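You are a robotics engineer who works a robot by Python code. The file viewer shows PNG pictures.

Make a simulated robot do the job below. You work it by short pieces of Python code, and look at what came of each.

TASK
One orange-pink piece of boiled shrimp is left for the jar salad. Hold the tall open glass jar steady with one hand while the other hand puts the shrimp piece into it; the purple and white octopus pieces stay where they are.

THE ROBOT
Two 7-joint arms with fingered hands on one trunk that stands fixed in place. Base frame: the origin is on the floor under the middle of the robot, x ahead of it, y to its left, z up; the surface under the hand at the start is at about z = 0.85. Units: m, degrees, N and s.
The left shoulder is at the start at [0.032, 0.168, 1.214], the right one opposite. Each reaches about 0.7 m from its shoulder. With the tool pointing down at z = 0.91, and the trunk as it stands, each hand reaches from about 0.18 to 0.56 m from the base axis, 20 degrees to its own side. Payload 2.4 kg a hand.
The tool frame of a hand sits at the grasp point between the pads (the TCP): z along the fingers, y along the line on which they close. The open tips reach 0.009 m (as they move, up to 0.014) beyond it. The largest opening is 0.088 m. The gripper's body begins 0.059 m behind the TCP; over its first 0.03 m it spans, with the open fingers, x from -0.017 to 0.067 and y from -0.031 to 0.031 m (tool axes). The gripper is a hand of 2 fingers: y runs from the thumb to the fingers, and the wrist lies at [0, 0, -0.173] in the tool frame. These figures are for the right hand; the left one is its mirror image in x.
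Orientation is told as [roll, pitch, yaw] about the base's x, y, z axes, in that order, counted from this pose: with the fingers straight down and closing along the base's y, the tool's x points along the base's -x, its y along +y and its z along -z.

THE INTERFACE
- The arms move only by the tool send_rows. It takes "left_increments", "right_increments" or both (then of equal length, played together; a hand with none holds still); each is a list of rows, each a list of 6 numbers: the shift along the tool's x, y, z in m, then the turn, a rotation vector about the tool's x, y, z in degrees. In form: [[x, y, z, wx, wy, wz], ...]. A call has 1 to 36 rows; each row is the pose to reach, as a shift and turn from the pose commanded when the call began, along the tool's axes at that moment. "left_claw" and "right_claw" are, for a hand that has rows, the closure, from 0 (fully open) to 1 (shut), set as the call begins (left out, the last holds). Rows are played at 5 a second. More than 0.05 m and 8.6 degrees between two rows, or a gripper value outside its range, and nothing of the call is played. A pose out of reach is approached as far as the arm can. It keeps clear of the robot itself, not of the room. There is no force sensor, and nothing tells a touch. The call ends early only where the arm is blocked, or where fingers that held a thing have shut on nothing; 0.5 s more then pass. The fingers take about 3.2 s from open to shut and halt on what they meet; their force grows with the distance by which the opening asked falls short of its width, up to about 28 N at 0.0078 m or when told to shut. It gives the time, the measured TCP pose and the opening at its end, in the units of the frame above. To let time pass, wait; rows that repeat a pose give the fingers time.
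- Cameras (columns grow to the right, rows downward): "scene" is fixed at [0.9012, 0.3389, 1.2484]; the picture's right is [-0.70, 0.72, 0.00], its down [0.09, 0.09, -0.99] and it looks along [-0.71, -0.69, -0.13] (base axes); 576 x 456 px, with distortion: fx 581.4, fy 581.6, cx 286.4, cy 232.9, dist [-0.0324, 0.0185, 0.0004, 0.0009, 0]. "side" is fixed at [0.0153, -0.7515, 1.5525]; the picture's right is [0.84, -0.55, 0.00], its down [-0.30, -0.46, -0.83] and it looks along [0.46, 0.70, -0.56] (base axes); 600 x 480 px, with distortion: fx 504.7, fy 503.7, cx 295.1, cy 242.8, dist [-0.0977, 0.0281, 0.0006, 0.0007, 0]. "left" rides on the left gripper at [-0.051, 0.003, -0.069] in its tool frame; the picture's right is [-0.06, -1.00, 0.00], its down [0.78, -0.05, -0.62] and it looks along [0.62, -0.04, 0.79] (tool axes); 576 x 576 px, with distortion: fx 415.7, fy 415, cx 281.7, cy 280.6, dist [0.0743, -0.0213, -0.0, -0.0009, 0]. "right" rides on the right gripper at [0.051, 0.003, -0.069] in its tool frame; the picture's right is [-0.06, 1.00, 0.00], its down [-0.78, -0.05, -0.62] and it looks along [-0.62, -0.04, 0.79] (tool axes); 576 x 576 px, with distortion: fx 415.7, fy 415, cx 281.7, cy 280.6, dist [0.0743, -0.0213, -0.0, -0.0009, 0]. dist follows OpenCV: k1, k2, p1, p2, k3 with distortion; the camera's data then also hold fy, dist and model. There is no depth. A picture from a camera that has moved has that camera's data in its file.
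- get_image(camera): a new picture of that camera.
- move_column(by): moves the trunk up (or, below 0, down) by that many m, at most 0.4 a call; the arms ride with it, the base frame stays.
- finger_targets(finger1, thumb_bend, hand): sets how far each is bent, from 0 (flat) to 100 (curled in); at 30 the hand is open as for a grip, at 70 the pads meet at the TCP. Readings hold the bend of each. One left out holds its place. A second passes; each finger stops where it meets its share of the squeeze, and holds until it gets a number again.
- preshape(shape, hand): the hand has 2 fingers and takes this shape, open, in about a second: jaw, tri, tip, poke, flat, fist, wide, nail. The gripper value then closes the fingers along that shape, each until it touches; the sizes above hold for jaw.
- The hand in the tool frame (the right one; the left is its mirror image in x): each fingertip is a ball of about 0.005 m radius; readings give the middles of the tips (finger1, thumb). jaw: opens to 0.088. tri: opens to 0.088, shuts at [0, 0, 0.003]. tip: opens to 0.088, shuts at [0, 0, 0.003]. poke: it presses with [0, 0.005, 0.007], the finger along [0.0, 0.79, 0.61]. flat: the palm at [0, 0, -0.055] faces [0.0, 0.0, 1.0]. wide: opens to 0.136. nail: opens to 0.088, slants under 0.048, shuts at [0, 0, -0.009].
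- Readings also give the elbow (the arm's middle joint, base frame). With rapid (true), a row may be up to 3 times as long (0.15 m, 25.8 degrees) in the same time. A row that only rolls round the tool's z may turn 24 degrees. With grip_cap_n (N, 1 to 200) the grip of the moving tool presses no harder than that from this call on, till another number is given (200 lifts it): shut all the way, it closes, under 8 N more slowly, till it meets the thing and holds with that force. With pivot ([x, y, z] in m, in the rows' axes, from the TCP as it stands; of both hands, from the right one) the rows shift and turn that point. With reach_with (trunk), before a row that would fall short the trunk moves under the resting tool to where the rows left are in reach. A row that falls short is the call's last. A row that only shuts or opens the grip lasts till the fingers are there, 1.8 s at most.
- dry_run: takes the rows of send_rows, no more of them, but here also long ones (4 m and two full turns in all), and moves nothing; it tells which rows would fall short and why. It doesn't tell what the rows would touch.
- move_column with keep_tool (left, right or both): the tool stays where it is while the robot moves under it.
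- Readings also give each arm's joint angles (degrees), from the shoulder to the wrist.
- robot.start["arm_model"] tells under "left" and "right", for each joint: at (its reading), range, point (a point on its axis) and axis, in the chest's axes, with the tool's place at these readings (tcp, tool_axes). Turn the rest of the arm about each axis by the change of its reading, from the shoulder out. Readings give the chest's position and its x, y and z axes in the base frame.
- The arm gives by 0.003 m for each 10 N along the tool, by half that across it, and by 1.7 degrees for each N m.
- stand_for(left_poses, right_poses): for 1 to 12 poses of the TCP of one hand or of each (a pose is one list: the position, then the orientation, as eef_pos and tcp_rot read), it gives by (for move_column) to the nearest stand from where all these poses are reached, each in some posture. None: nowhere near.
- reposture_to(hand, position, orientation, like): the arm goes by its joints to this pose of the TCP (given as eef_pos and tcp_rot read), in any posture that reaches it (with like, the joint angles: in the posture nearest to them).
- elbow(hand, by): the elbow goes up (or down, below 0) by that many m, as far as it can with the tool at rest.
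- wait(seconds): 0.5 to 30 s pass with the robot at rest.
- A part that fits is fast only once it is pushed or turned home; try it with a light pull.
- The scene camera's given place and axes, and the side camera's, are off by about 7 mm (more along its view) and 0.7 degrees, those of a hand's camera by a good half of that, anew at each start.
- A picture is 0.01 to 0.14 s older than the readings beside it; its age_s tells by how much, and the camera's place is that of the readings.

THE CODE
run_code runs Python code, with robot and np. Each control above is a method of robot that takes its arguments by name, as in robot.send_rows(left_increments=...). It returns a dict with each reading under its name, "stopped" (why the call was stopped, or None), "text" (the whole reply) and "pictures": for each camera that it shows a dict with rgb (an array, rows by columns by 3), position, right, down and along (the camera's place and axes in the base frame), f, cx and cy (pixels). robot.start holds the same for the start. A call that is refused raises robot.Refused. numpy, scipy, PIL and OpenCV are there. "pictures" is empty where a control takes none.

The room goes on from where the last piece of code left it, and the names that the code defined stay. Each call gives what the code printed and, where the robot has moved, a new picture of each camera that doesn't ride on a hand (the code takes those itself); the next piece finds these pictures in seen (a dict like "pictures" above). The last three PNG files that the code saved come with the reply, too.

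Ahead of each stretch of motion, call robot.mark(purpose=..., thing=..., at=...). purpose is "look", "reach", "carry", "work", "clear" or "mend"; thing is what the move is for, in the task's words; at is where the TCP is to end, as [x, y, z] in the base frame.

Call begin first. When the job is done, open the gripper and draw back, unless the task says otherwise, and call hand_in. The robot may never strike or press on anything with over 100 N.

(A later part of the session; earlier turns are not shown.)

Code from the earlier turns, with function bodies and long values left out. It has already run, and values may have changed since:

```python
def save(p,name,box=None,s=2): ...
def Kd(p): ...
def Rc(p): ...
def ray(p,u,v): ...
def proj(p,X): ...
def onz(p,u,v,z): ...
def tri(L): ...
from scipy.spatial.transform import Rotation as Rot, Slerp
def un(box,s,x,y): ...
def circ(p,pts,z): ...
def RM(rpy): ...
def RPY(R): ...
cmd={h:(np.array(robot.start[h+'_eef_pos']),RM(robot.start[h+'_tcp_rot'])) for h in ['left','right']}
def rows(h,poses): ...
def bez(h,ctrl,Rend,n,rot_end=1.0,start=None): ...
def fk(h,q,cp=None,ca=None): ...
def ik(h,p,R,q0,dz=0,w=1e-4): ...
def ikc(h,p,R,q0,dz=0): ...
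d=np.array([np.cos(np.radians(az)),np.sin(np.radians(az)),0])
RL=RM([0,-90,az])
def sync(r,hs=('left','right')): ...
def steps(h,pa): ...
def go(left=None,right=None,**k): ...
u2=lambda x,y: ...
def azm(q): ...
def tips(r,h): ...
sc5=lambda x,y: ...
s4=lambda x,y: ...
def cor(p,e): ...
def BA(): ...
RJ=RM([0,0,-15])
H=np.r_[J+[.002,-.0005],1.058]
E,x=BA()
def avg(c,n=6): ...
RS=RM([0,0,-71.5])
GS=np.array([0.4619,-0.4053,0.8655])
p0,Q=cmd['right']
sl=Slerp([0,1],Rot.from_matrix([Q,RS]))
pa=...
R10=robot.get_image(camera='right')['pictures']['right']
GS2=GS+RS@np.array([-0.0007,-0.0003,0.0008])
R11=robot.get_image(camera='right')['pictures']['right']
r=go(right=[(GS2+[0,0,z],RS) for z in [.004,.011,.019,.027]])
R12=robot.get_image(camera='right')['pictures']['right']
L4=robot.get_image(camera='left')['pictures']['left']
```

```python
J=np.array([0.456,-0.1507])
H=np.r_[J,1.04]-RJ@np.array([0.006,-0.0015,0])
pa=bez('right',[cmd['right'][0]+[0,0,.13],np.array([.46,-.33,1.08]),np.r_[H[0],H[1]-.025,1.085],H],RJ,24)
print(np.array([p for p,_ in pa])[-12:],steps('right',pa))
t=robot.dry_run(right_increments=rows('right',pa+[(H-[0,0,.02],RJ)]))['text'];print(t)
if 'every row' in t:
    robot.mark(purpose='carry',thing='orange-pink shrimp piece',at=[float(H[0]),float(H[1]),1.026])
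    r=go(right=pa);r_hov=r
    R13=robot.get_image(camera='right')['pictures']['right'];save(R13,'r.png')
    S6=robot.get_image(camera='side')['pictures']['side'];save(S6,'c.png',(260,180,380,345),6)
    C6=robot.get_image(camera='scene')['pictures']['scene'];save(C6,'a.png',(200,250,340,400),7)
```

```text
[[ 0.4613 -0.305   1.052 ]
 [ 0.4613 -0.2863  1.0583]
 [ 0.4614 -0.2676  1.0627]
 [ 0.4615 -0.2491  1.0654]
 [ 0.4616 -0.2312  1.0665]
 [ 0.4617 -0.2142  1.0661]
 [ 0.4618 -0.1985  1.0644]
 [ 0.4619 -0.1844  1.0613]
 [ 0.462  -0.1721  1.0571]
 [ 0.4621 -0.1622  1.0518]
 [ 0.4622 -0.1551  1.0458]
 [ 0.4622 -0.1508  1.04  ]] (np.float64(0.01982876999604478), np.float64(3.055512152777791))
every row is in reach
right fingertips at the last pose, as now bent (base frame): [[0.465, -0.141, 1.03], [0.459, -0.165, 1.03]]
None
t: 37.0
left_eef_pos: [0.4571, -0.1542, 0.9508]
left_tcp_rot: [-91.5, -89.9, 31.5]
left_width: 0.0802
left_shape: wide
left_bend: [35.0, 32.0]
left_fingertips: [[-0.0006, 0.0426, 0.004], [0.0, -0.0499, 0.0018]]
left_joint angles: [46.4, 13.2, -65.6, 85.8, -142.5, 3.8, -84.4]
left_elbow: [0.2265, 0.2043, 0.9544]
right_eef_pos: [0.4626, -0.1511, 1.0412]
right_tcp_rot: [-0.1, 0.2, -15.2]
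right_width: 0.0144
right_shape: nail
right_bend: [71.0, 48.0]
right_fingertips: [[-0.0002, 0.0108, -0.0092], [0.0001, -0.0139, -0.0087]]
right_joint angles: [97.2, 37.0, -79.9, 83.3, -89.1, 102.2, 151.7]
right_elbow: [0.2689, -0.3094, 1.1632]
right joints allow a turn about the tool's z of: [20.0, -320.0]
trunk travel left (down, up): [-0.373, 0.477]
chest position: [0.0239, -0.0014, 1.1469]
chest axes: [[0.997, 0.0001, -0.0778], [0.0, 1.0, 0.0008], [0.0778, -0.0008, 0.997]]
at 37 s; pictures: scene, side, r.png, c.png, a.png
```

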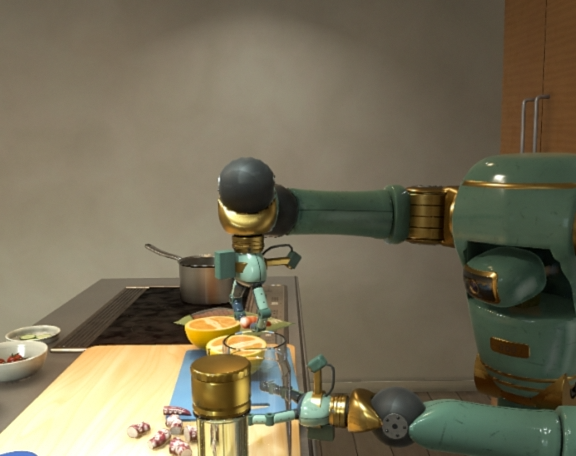

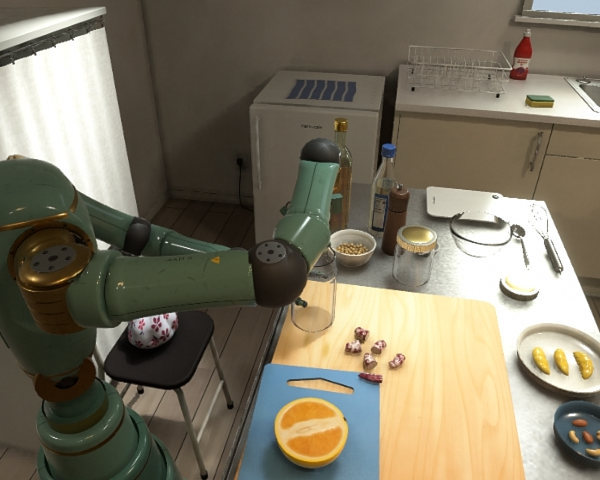

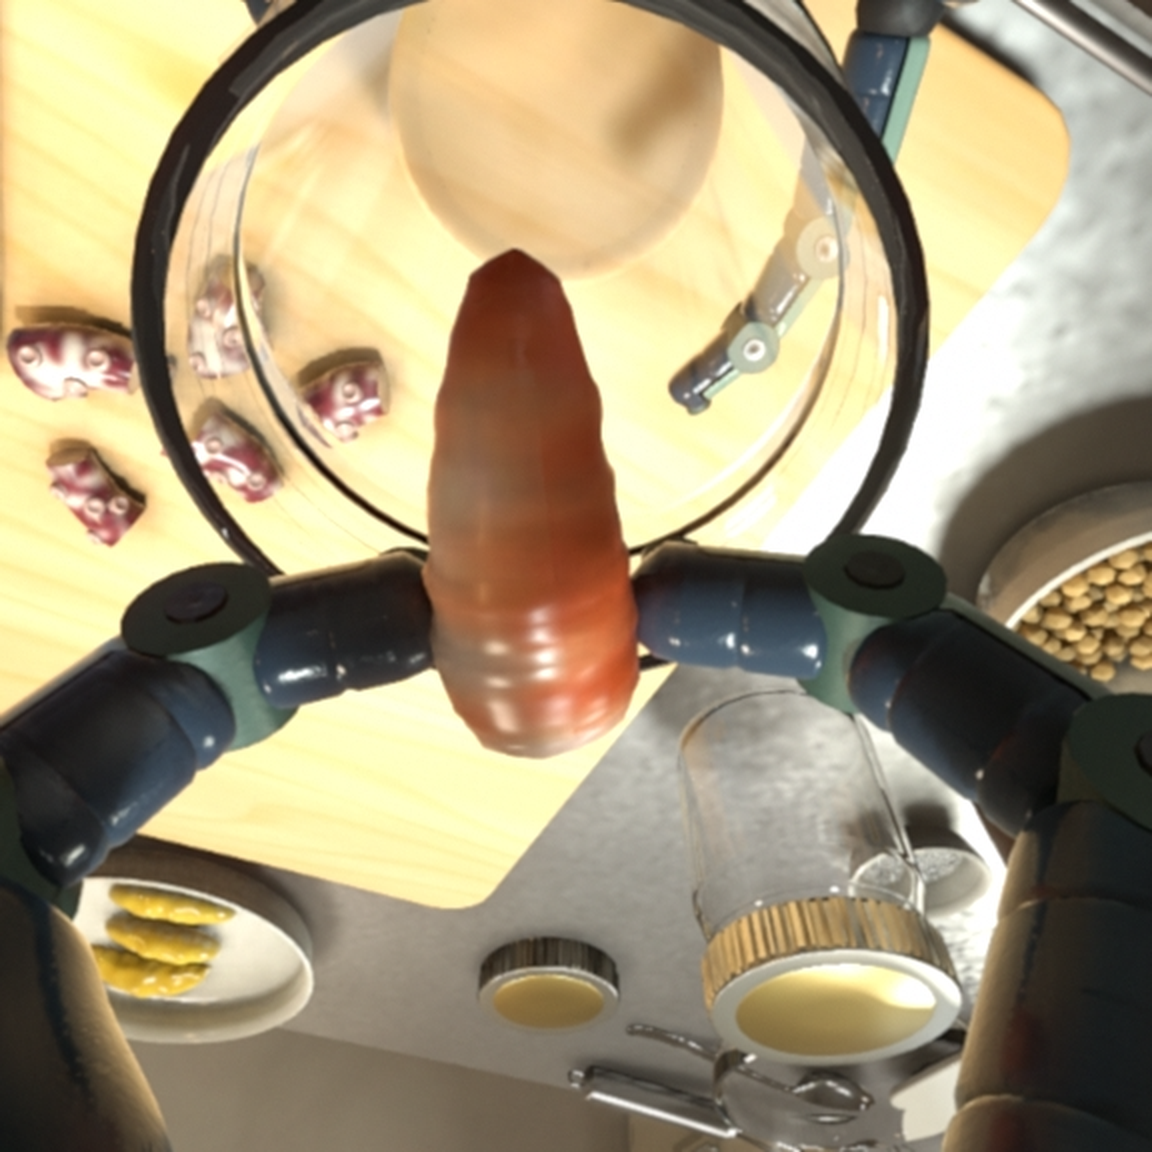

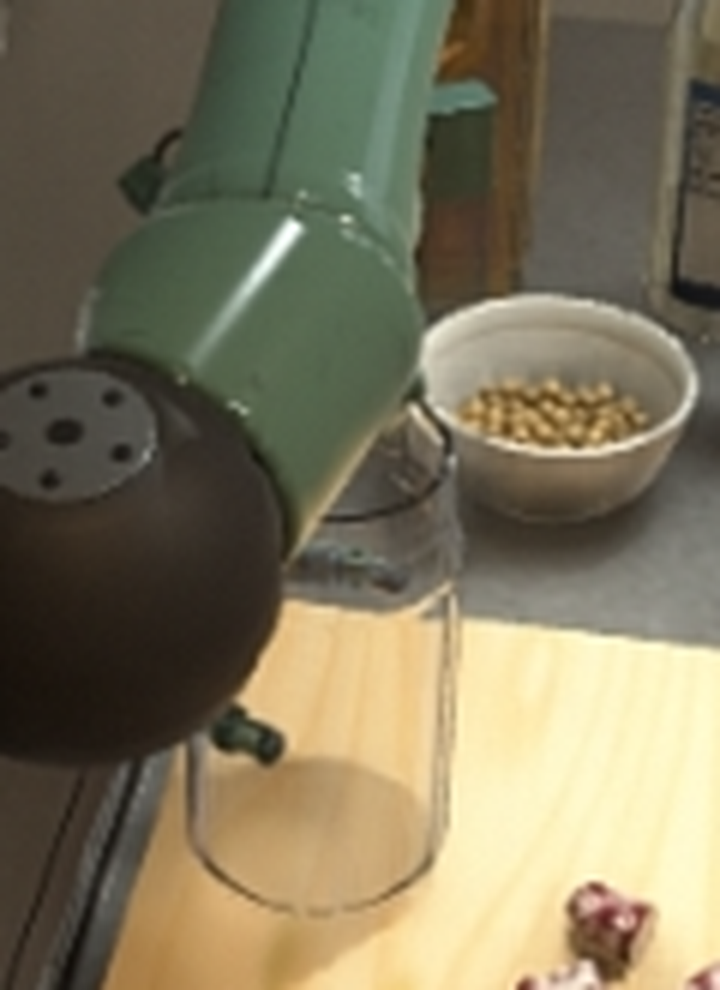

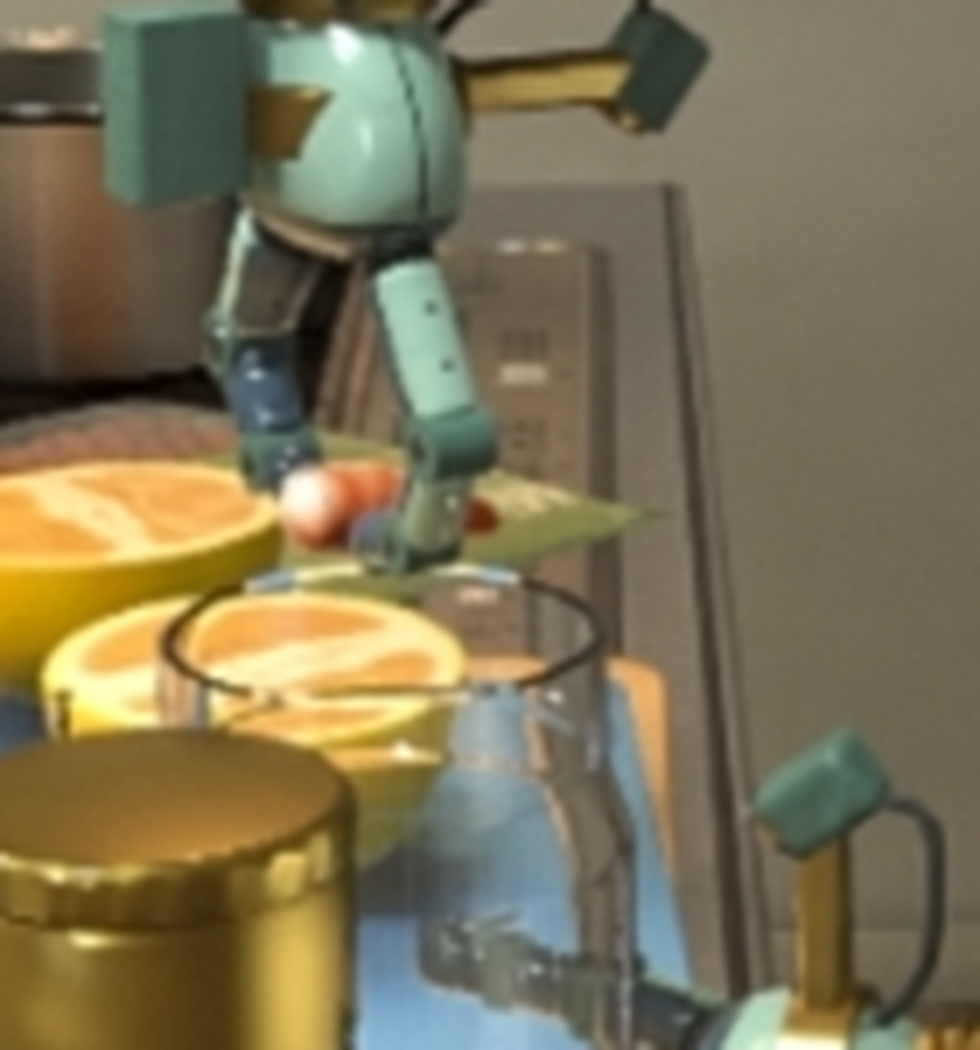

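```python
Rk=cor(R13,E['right'])
c,e=circ(Rk,[u2(*q) for q in [(148,300),(185,150),(300,25),(745,25),(865,160),(912,320),(880,480),(245,555),(172,440),(650,660)]],1.029);print(c,e)
if np.linalg.norm(c[:2]-J)<0.006:
    H2=H-[0,0,.015]
    robot.mark(purpose='carry',thing='orange-pink shrimp piece',at=H2.tolist())
    r=go(right=[(H-[0,0,z],RJ) for z in [.005,.011,.015]])
    robot.mark(purpose='clear',thing='orange-pink shrimp piece',at=H2.tolist())
    r=go(right=[(H2,RJ)],right_claw=0.70)
    R14=robot.get_image(camera='right')['pictures']['right'];save(R14,'r.png')
    L5=robot.get_image(camera='left')['pictures']['left'];save(L5,'l.png',s=1)
```

```text
[ 0.4561 -0.1518  0.0374] 0.00039495029253525105
None
t: 38.0
left_eef_pos: [0.4571, -0.1542, 0.9508]
left_tcp_rot: [-92.1, -89.9, 32.1]
left_width: 0.0802
left_shape: wide
left_bend: [35.0, 32.0]
left_fingertips: [[-0.0006, 0.0426, 0.004], [0.0, -0.0499, 0.0018]]
left_joint angles: [46.4, 13.2, -65.6, 85.7, -142.5, 3.8, -84.4]
left_elbow: [0.2265, 0.2043, 0.9544]
right_eef_pos: [0.4612, -0.1503, 1.0243]
right_tcp_rot: [-0.1, 0.1, -15.2]
right_width: 0.0144
right_shape: nail
right_bend: [71.0, 48.0]
right_fingertips: [[-0.0002, 0.0108, -0.0092], [0.0001, -0.0139, -0.0087]]
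right_joint angles: [95.5, 37.4, -80.4, 84.3, -90.2, 100.4, 152.1]
right_elbow: [0.2729, -0.3119, 1.1566]
right joints allow a turn about the tool's z of: [20.0, -320.0]
trunk travel left (down, up): [-0.373, 0.477]
chest position: [0.0239, -0.0014, 1.1469]
chest axes: [[0.997, 0.0001, -0.0778], [0.0, 1.0, 0.0008], [0.0778, -0.0008, 0.997]]
None
t: 39.1
left_eef_pos: [0.4571, -0.1542, 0.9508]
left_tcp_rot: [-92.2, -89.9, 32.2]
left_width: 0.0802
left_shape: wide
left_bend: [35.0, 32.0]
left_fingertips: [[-0.0006, 0.0426, 0.004], [0.0, -0.0499, 0.0018]]
left_joint angles: [46.4, 13.2, -65.6, 85.7, -142.5, 3.8, -84.4]
left_elbow: [0.2265, 0.2043, 0.9544]
right_eef_pos: [0.4625, -0.1503, 1.0257]
right_tcp_rot: [-0.1, 0.1, -15.2]
right_width: 0.0252
right_shape: nail
right_bend: [63.0, 42.0]
right_fingertips: [[0.0003, 0.0188, -0.0085], [0.0006, -0.0195, -0.009]]
right_joint angles: [95.5, 37.3, -80.4, 84.0, -90.2, 100.4, 151.9]
right_elbow: [0.2702, -0.3086, 1.1578]
right joints allow a turn about the tool's z of: [20.0, -320.0]
trunk travel left (down, up): [-0.373, 0.477]
chest position: [0.0238, -0.0014, 1.1469]
chest axes: [[0.997, 0.0001, -0.0778], [0.0, 1.0, 0.0008], [0.0778, -0.0008, 0.997]]
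at 39 s; pictures: scene, side, r.png, l.png
```

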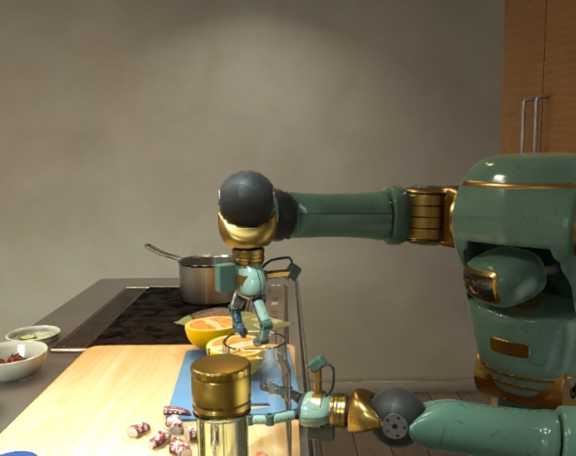

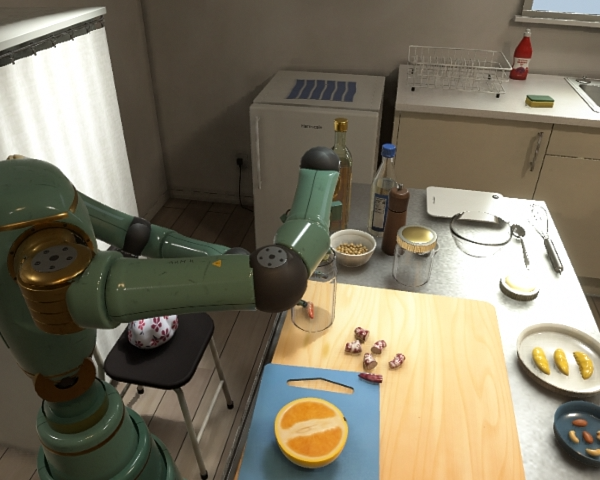

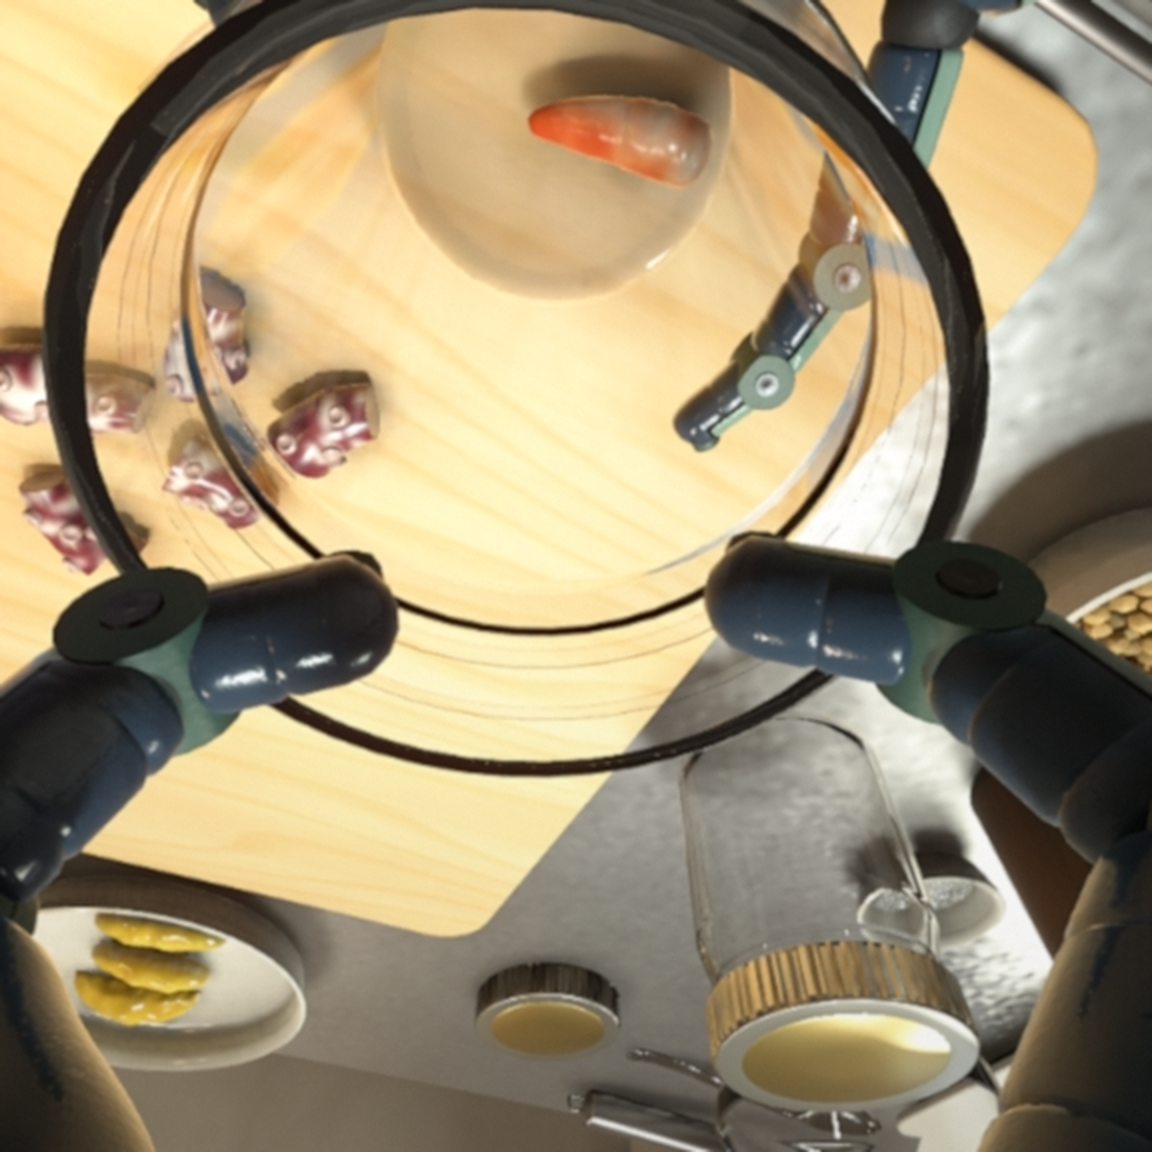

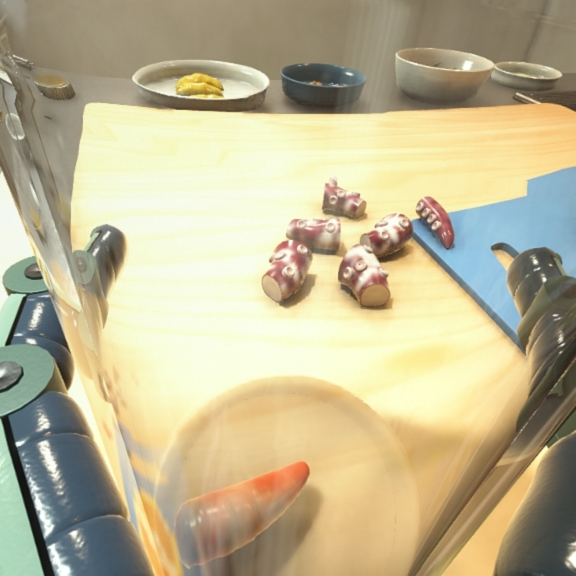

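```python
Gl=cmd['left'][0];Re=np.array([.42,-.29,1.10])
pr=bez('right',[H2+[0,0,.08],Re],RM([0,0,-25]),13);pr+=[pr[-1]]*3
pl=[(Gl,RL)]*5+bez('left',[Gl-0.06*d,Gl-0.125*d],RL,11)
t=robot.dry_run(left_increments=rows('left',pl),right_increments=rows('right',pr))['text'];print(t)
if 'short' not in t:
    robot.mark(purpose='clear',thing='tall open glass jar',at=pl[-1][0].tolist())
    r=go(left=pl,right=pr,left_claw=0,right_claw=0)
    Sf=robot.get_image(camera='side')['pictures']['side'];save(Sf,'s.png',(240,200,480,480),4)
    Lf=robot.get_image(camera='left')['pictures']['left'];save(Lf,'l.png')
```

```text
every row is in reach
left fingertips at the last pose, as now bent (base frame): [[0.434, -0.027, 0.95], [0.353, -0.073, 0.95]]
right fingertips at the last pose, as now bent (base frame): [[0.427, -0.274, 1.109], [0.412, -0.308, 1.11]]
None
t: 42.7
left_eef_pos: [0.3955, -0.0464, 0.9499]
left_tcp_rot: [-97.9, -89.8, 37.9]
left_width: 0.1363
left_shape: wide
left_bend: [0.0, 0.0]
left_fingertips: [[0.0, 0.073, -0.0133], [-0.0005, -0.0717, -0.0144]]
left_joint angles: [34.2, 37.2, -59.7, 112.5, -140.4, 4.4, -85.4]
left_elbow: [0.1636, 0.3091, 0.9513]
right_eef_pos: [0.4196, -0.2901, 1.1019]
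right_tcp_rot: [0.1, 0.0, -25.0]
right_width: 0.088
right_shape: nail
right_bend: [30.0, 27.0]
right_fingertips: [[-0.0007, 0.0493, 0.0045], [-0.0001, -0.0493, 0.0031]]
right_joint angles: [114.0, 58.1, -90.4, 86.3, -80.6, 106.6, 144.7]
right_elbow: [0.196, -0.3818, 1.2001]
left joints allow a turn about the tool's z of: [110.0, -320.0]
right joints allow a turn about the tool's z of: [30.0, -310.0]
trunk travel left (down, up): [-0.373, 0.477]
chest position: [0.0228, -0.0008, 1.1449]
chest axes: [[0.997, 0.0, -0.0779], [0.0, 1.0, 0.0006], [0.0779, -0.0006, 0.997]]
at 43 s; pictures: scene, side, s.png, l.png
```

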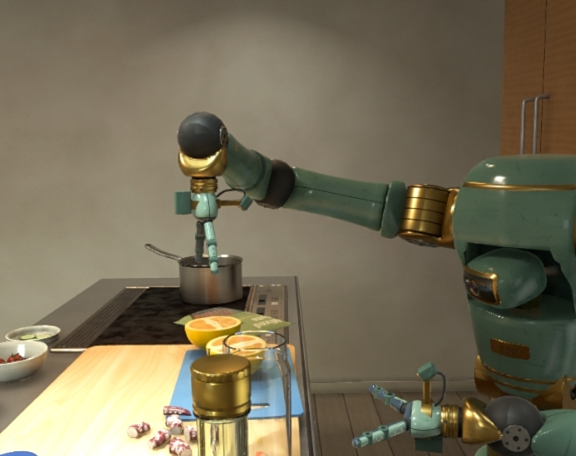

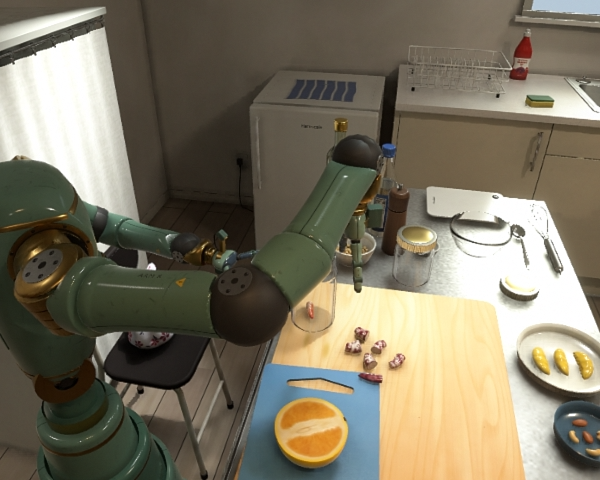

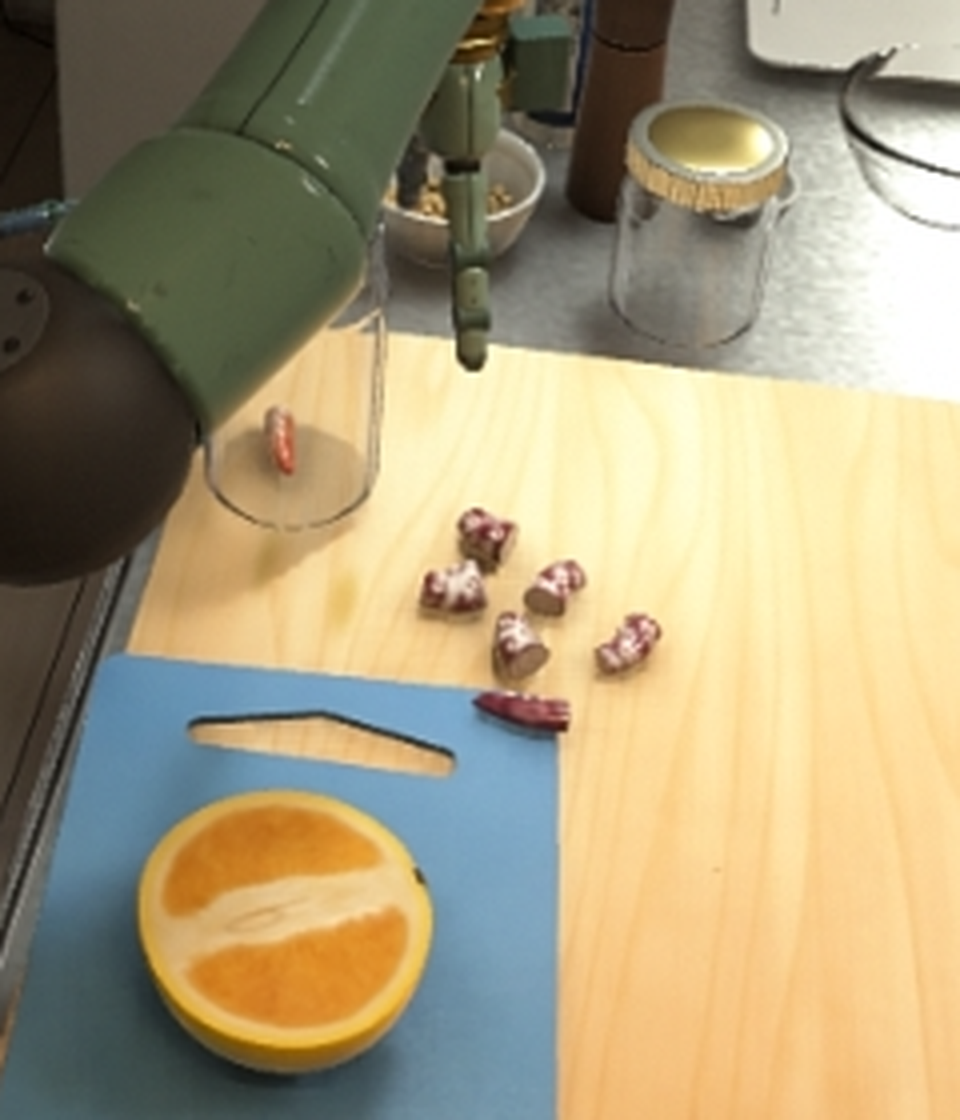

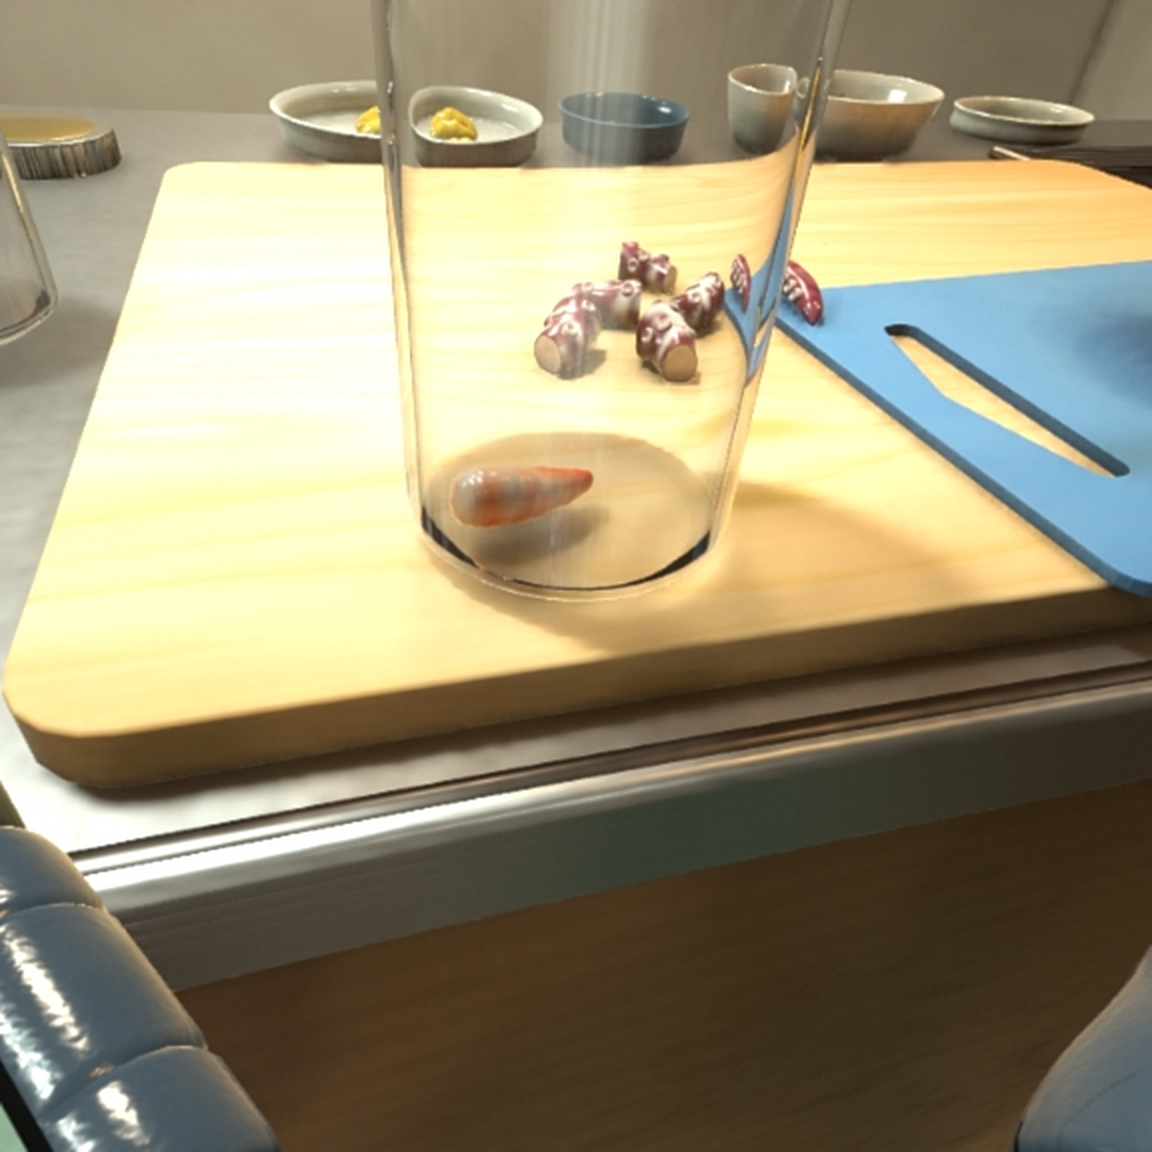

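Request:
hand_in()

```text
Handed in.
```

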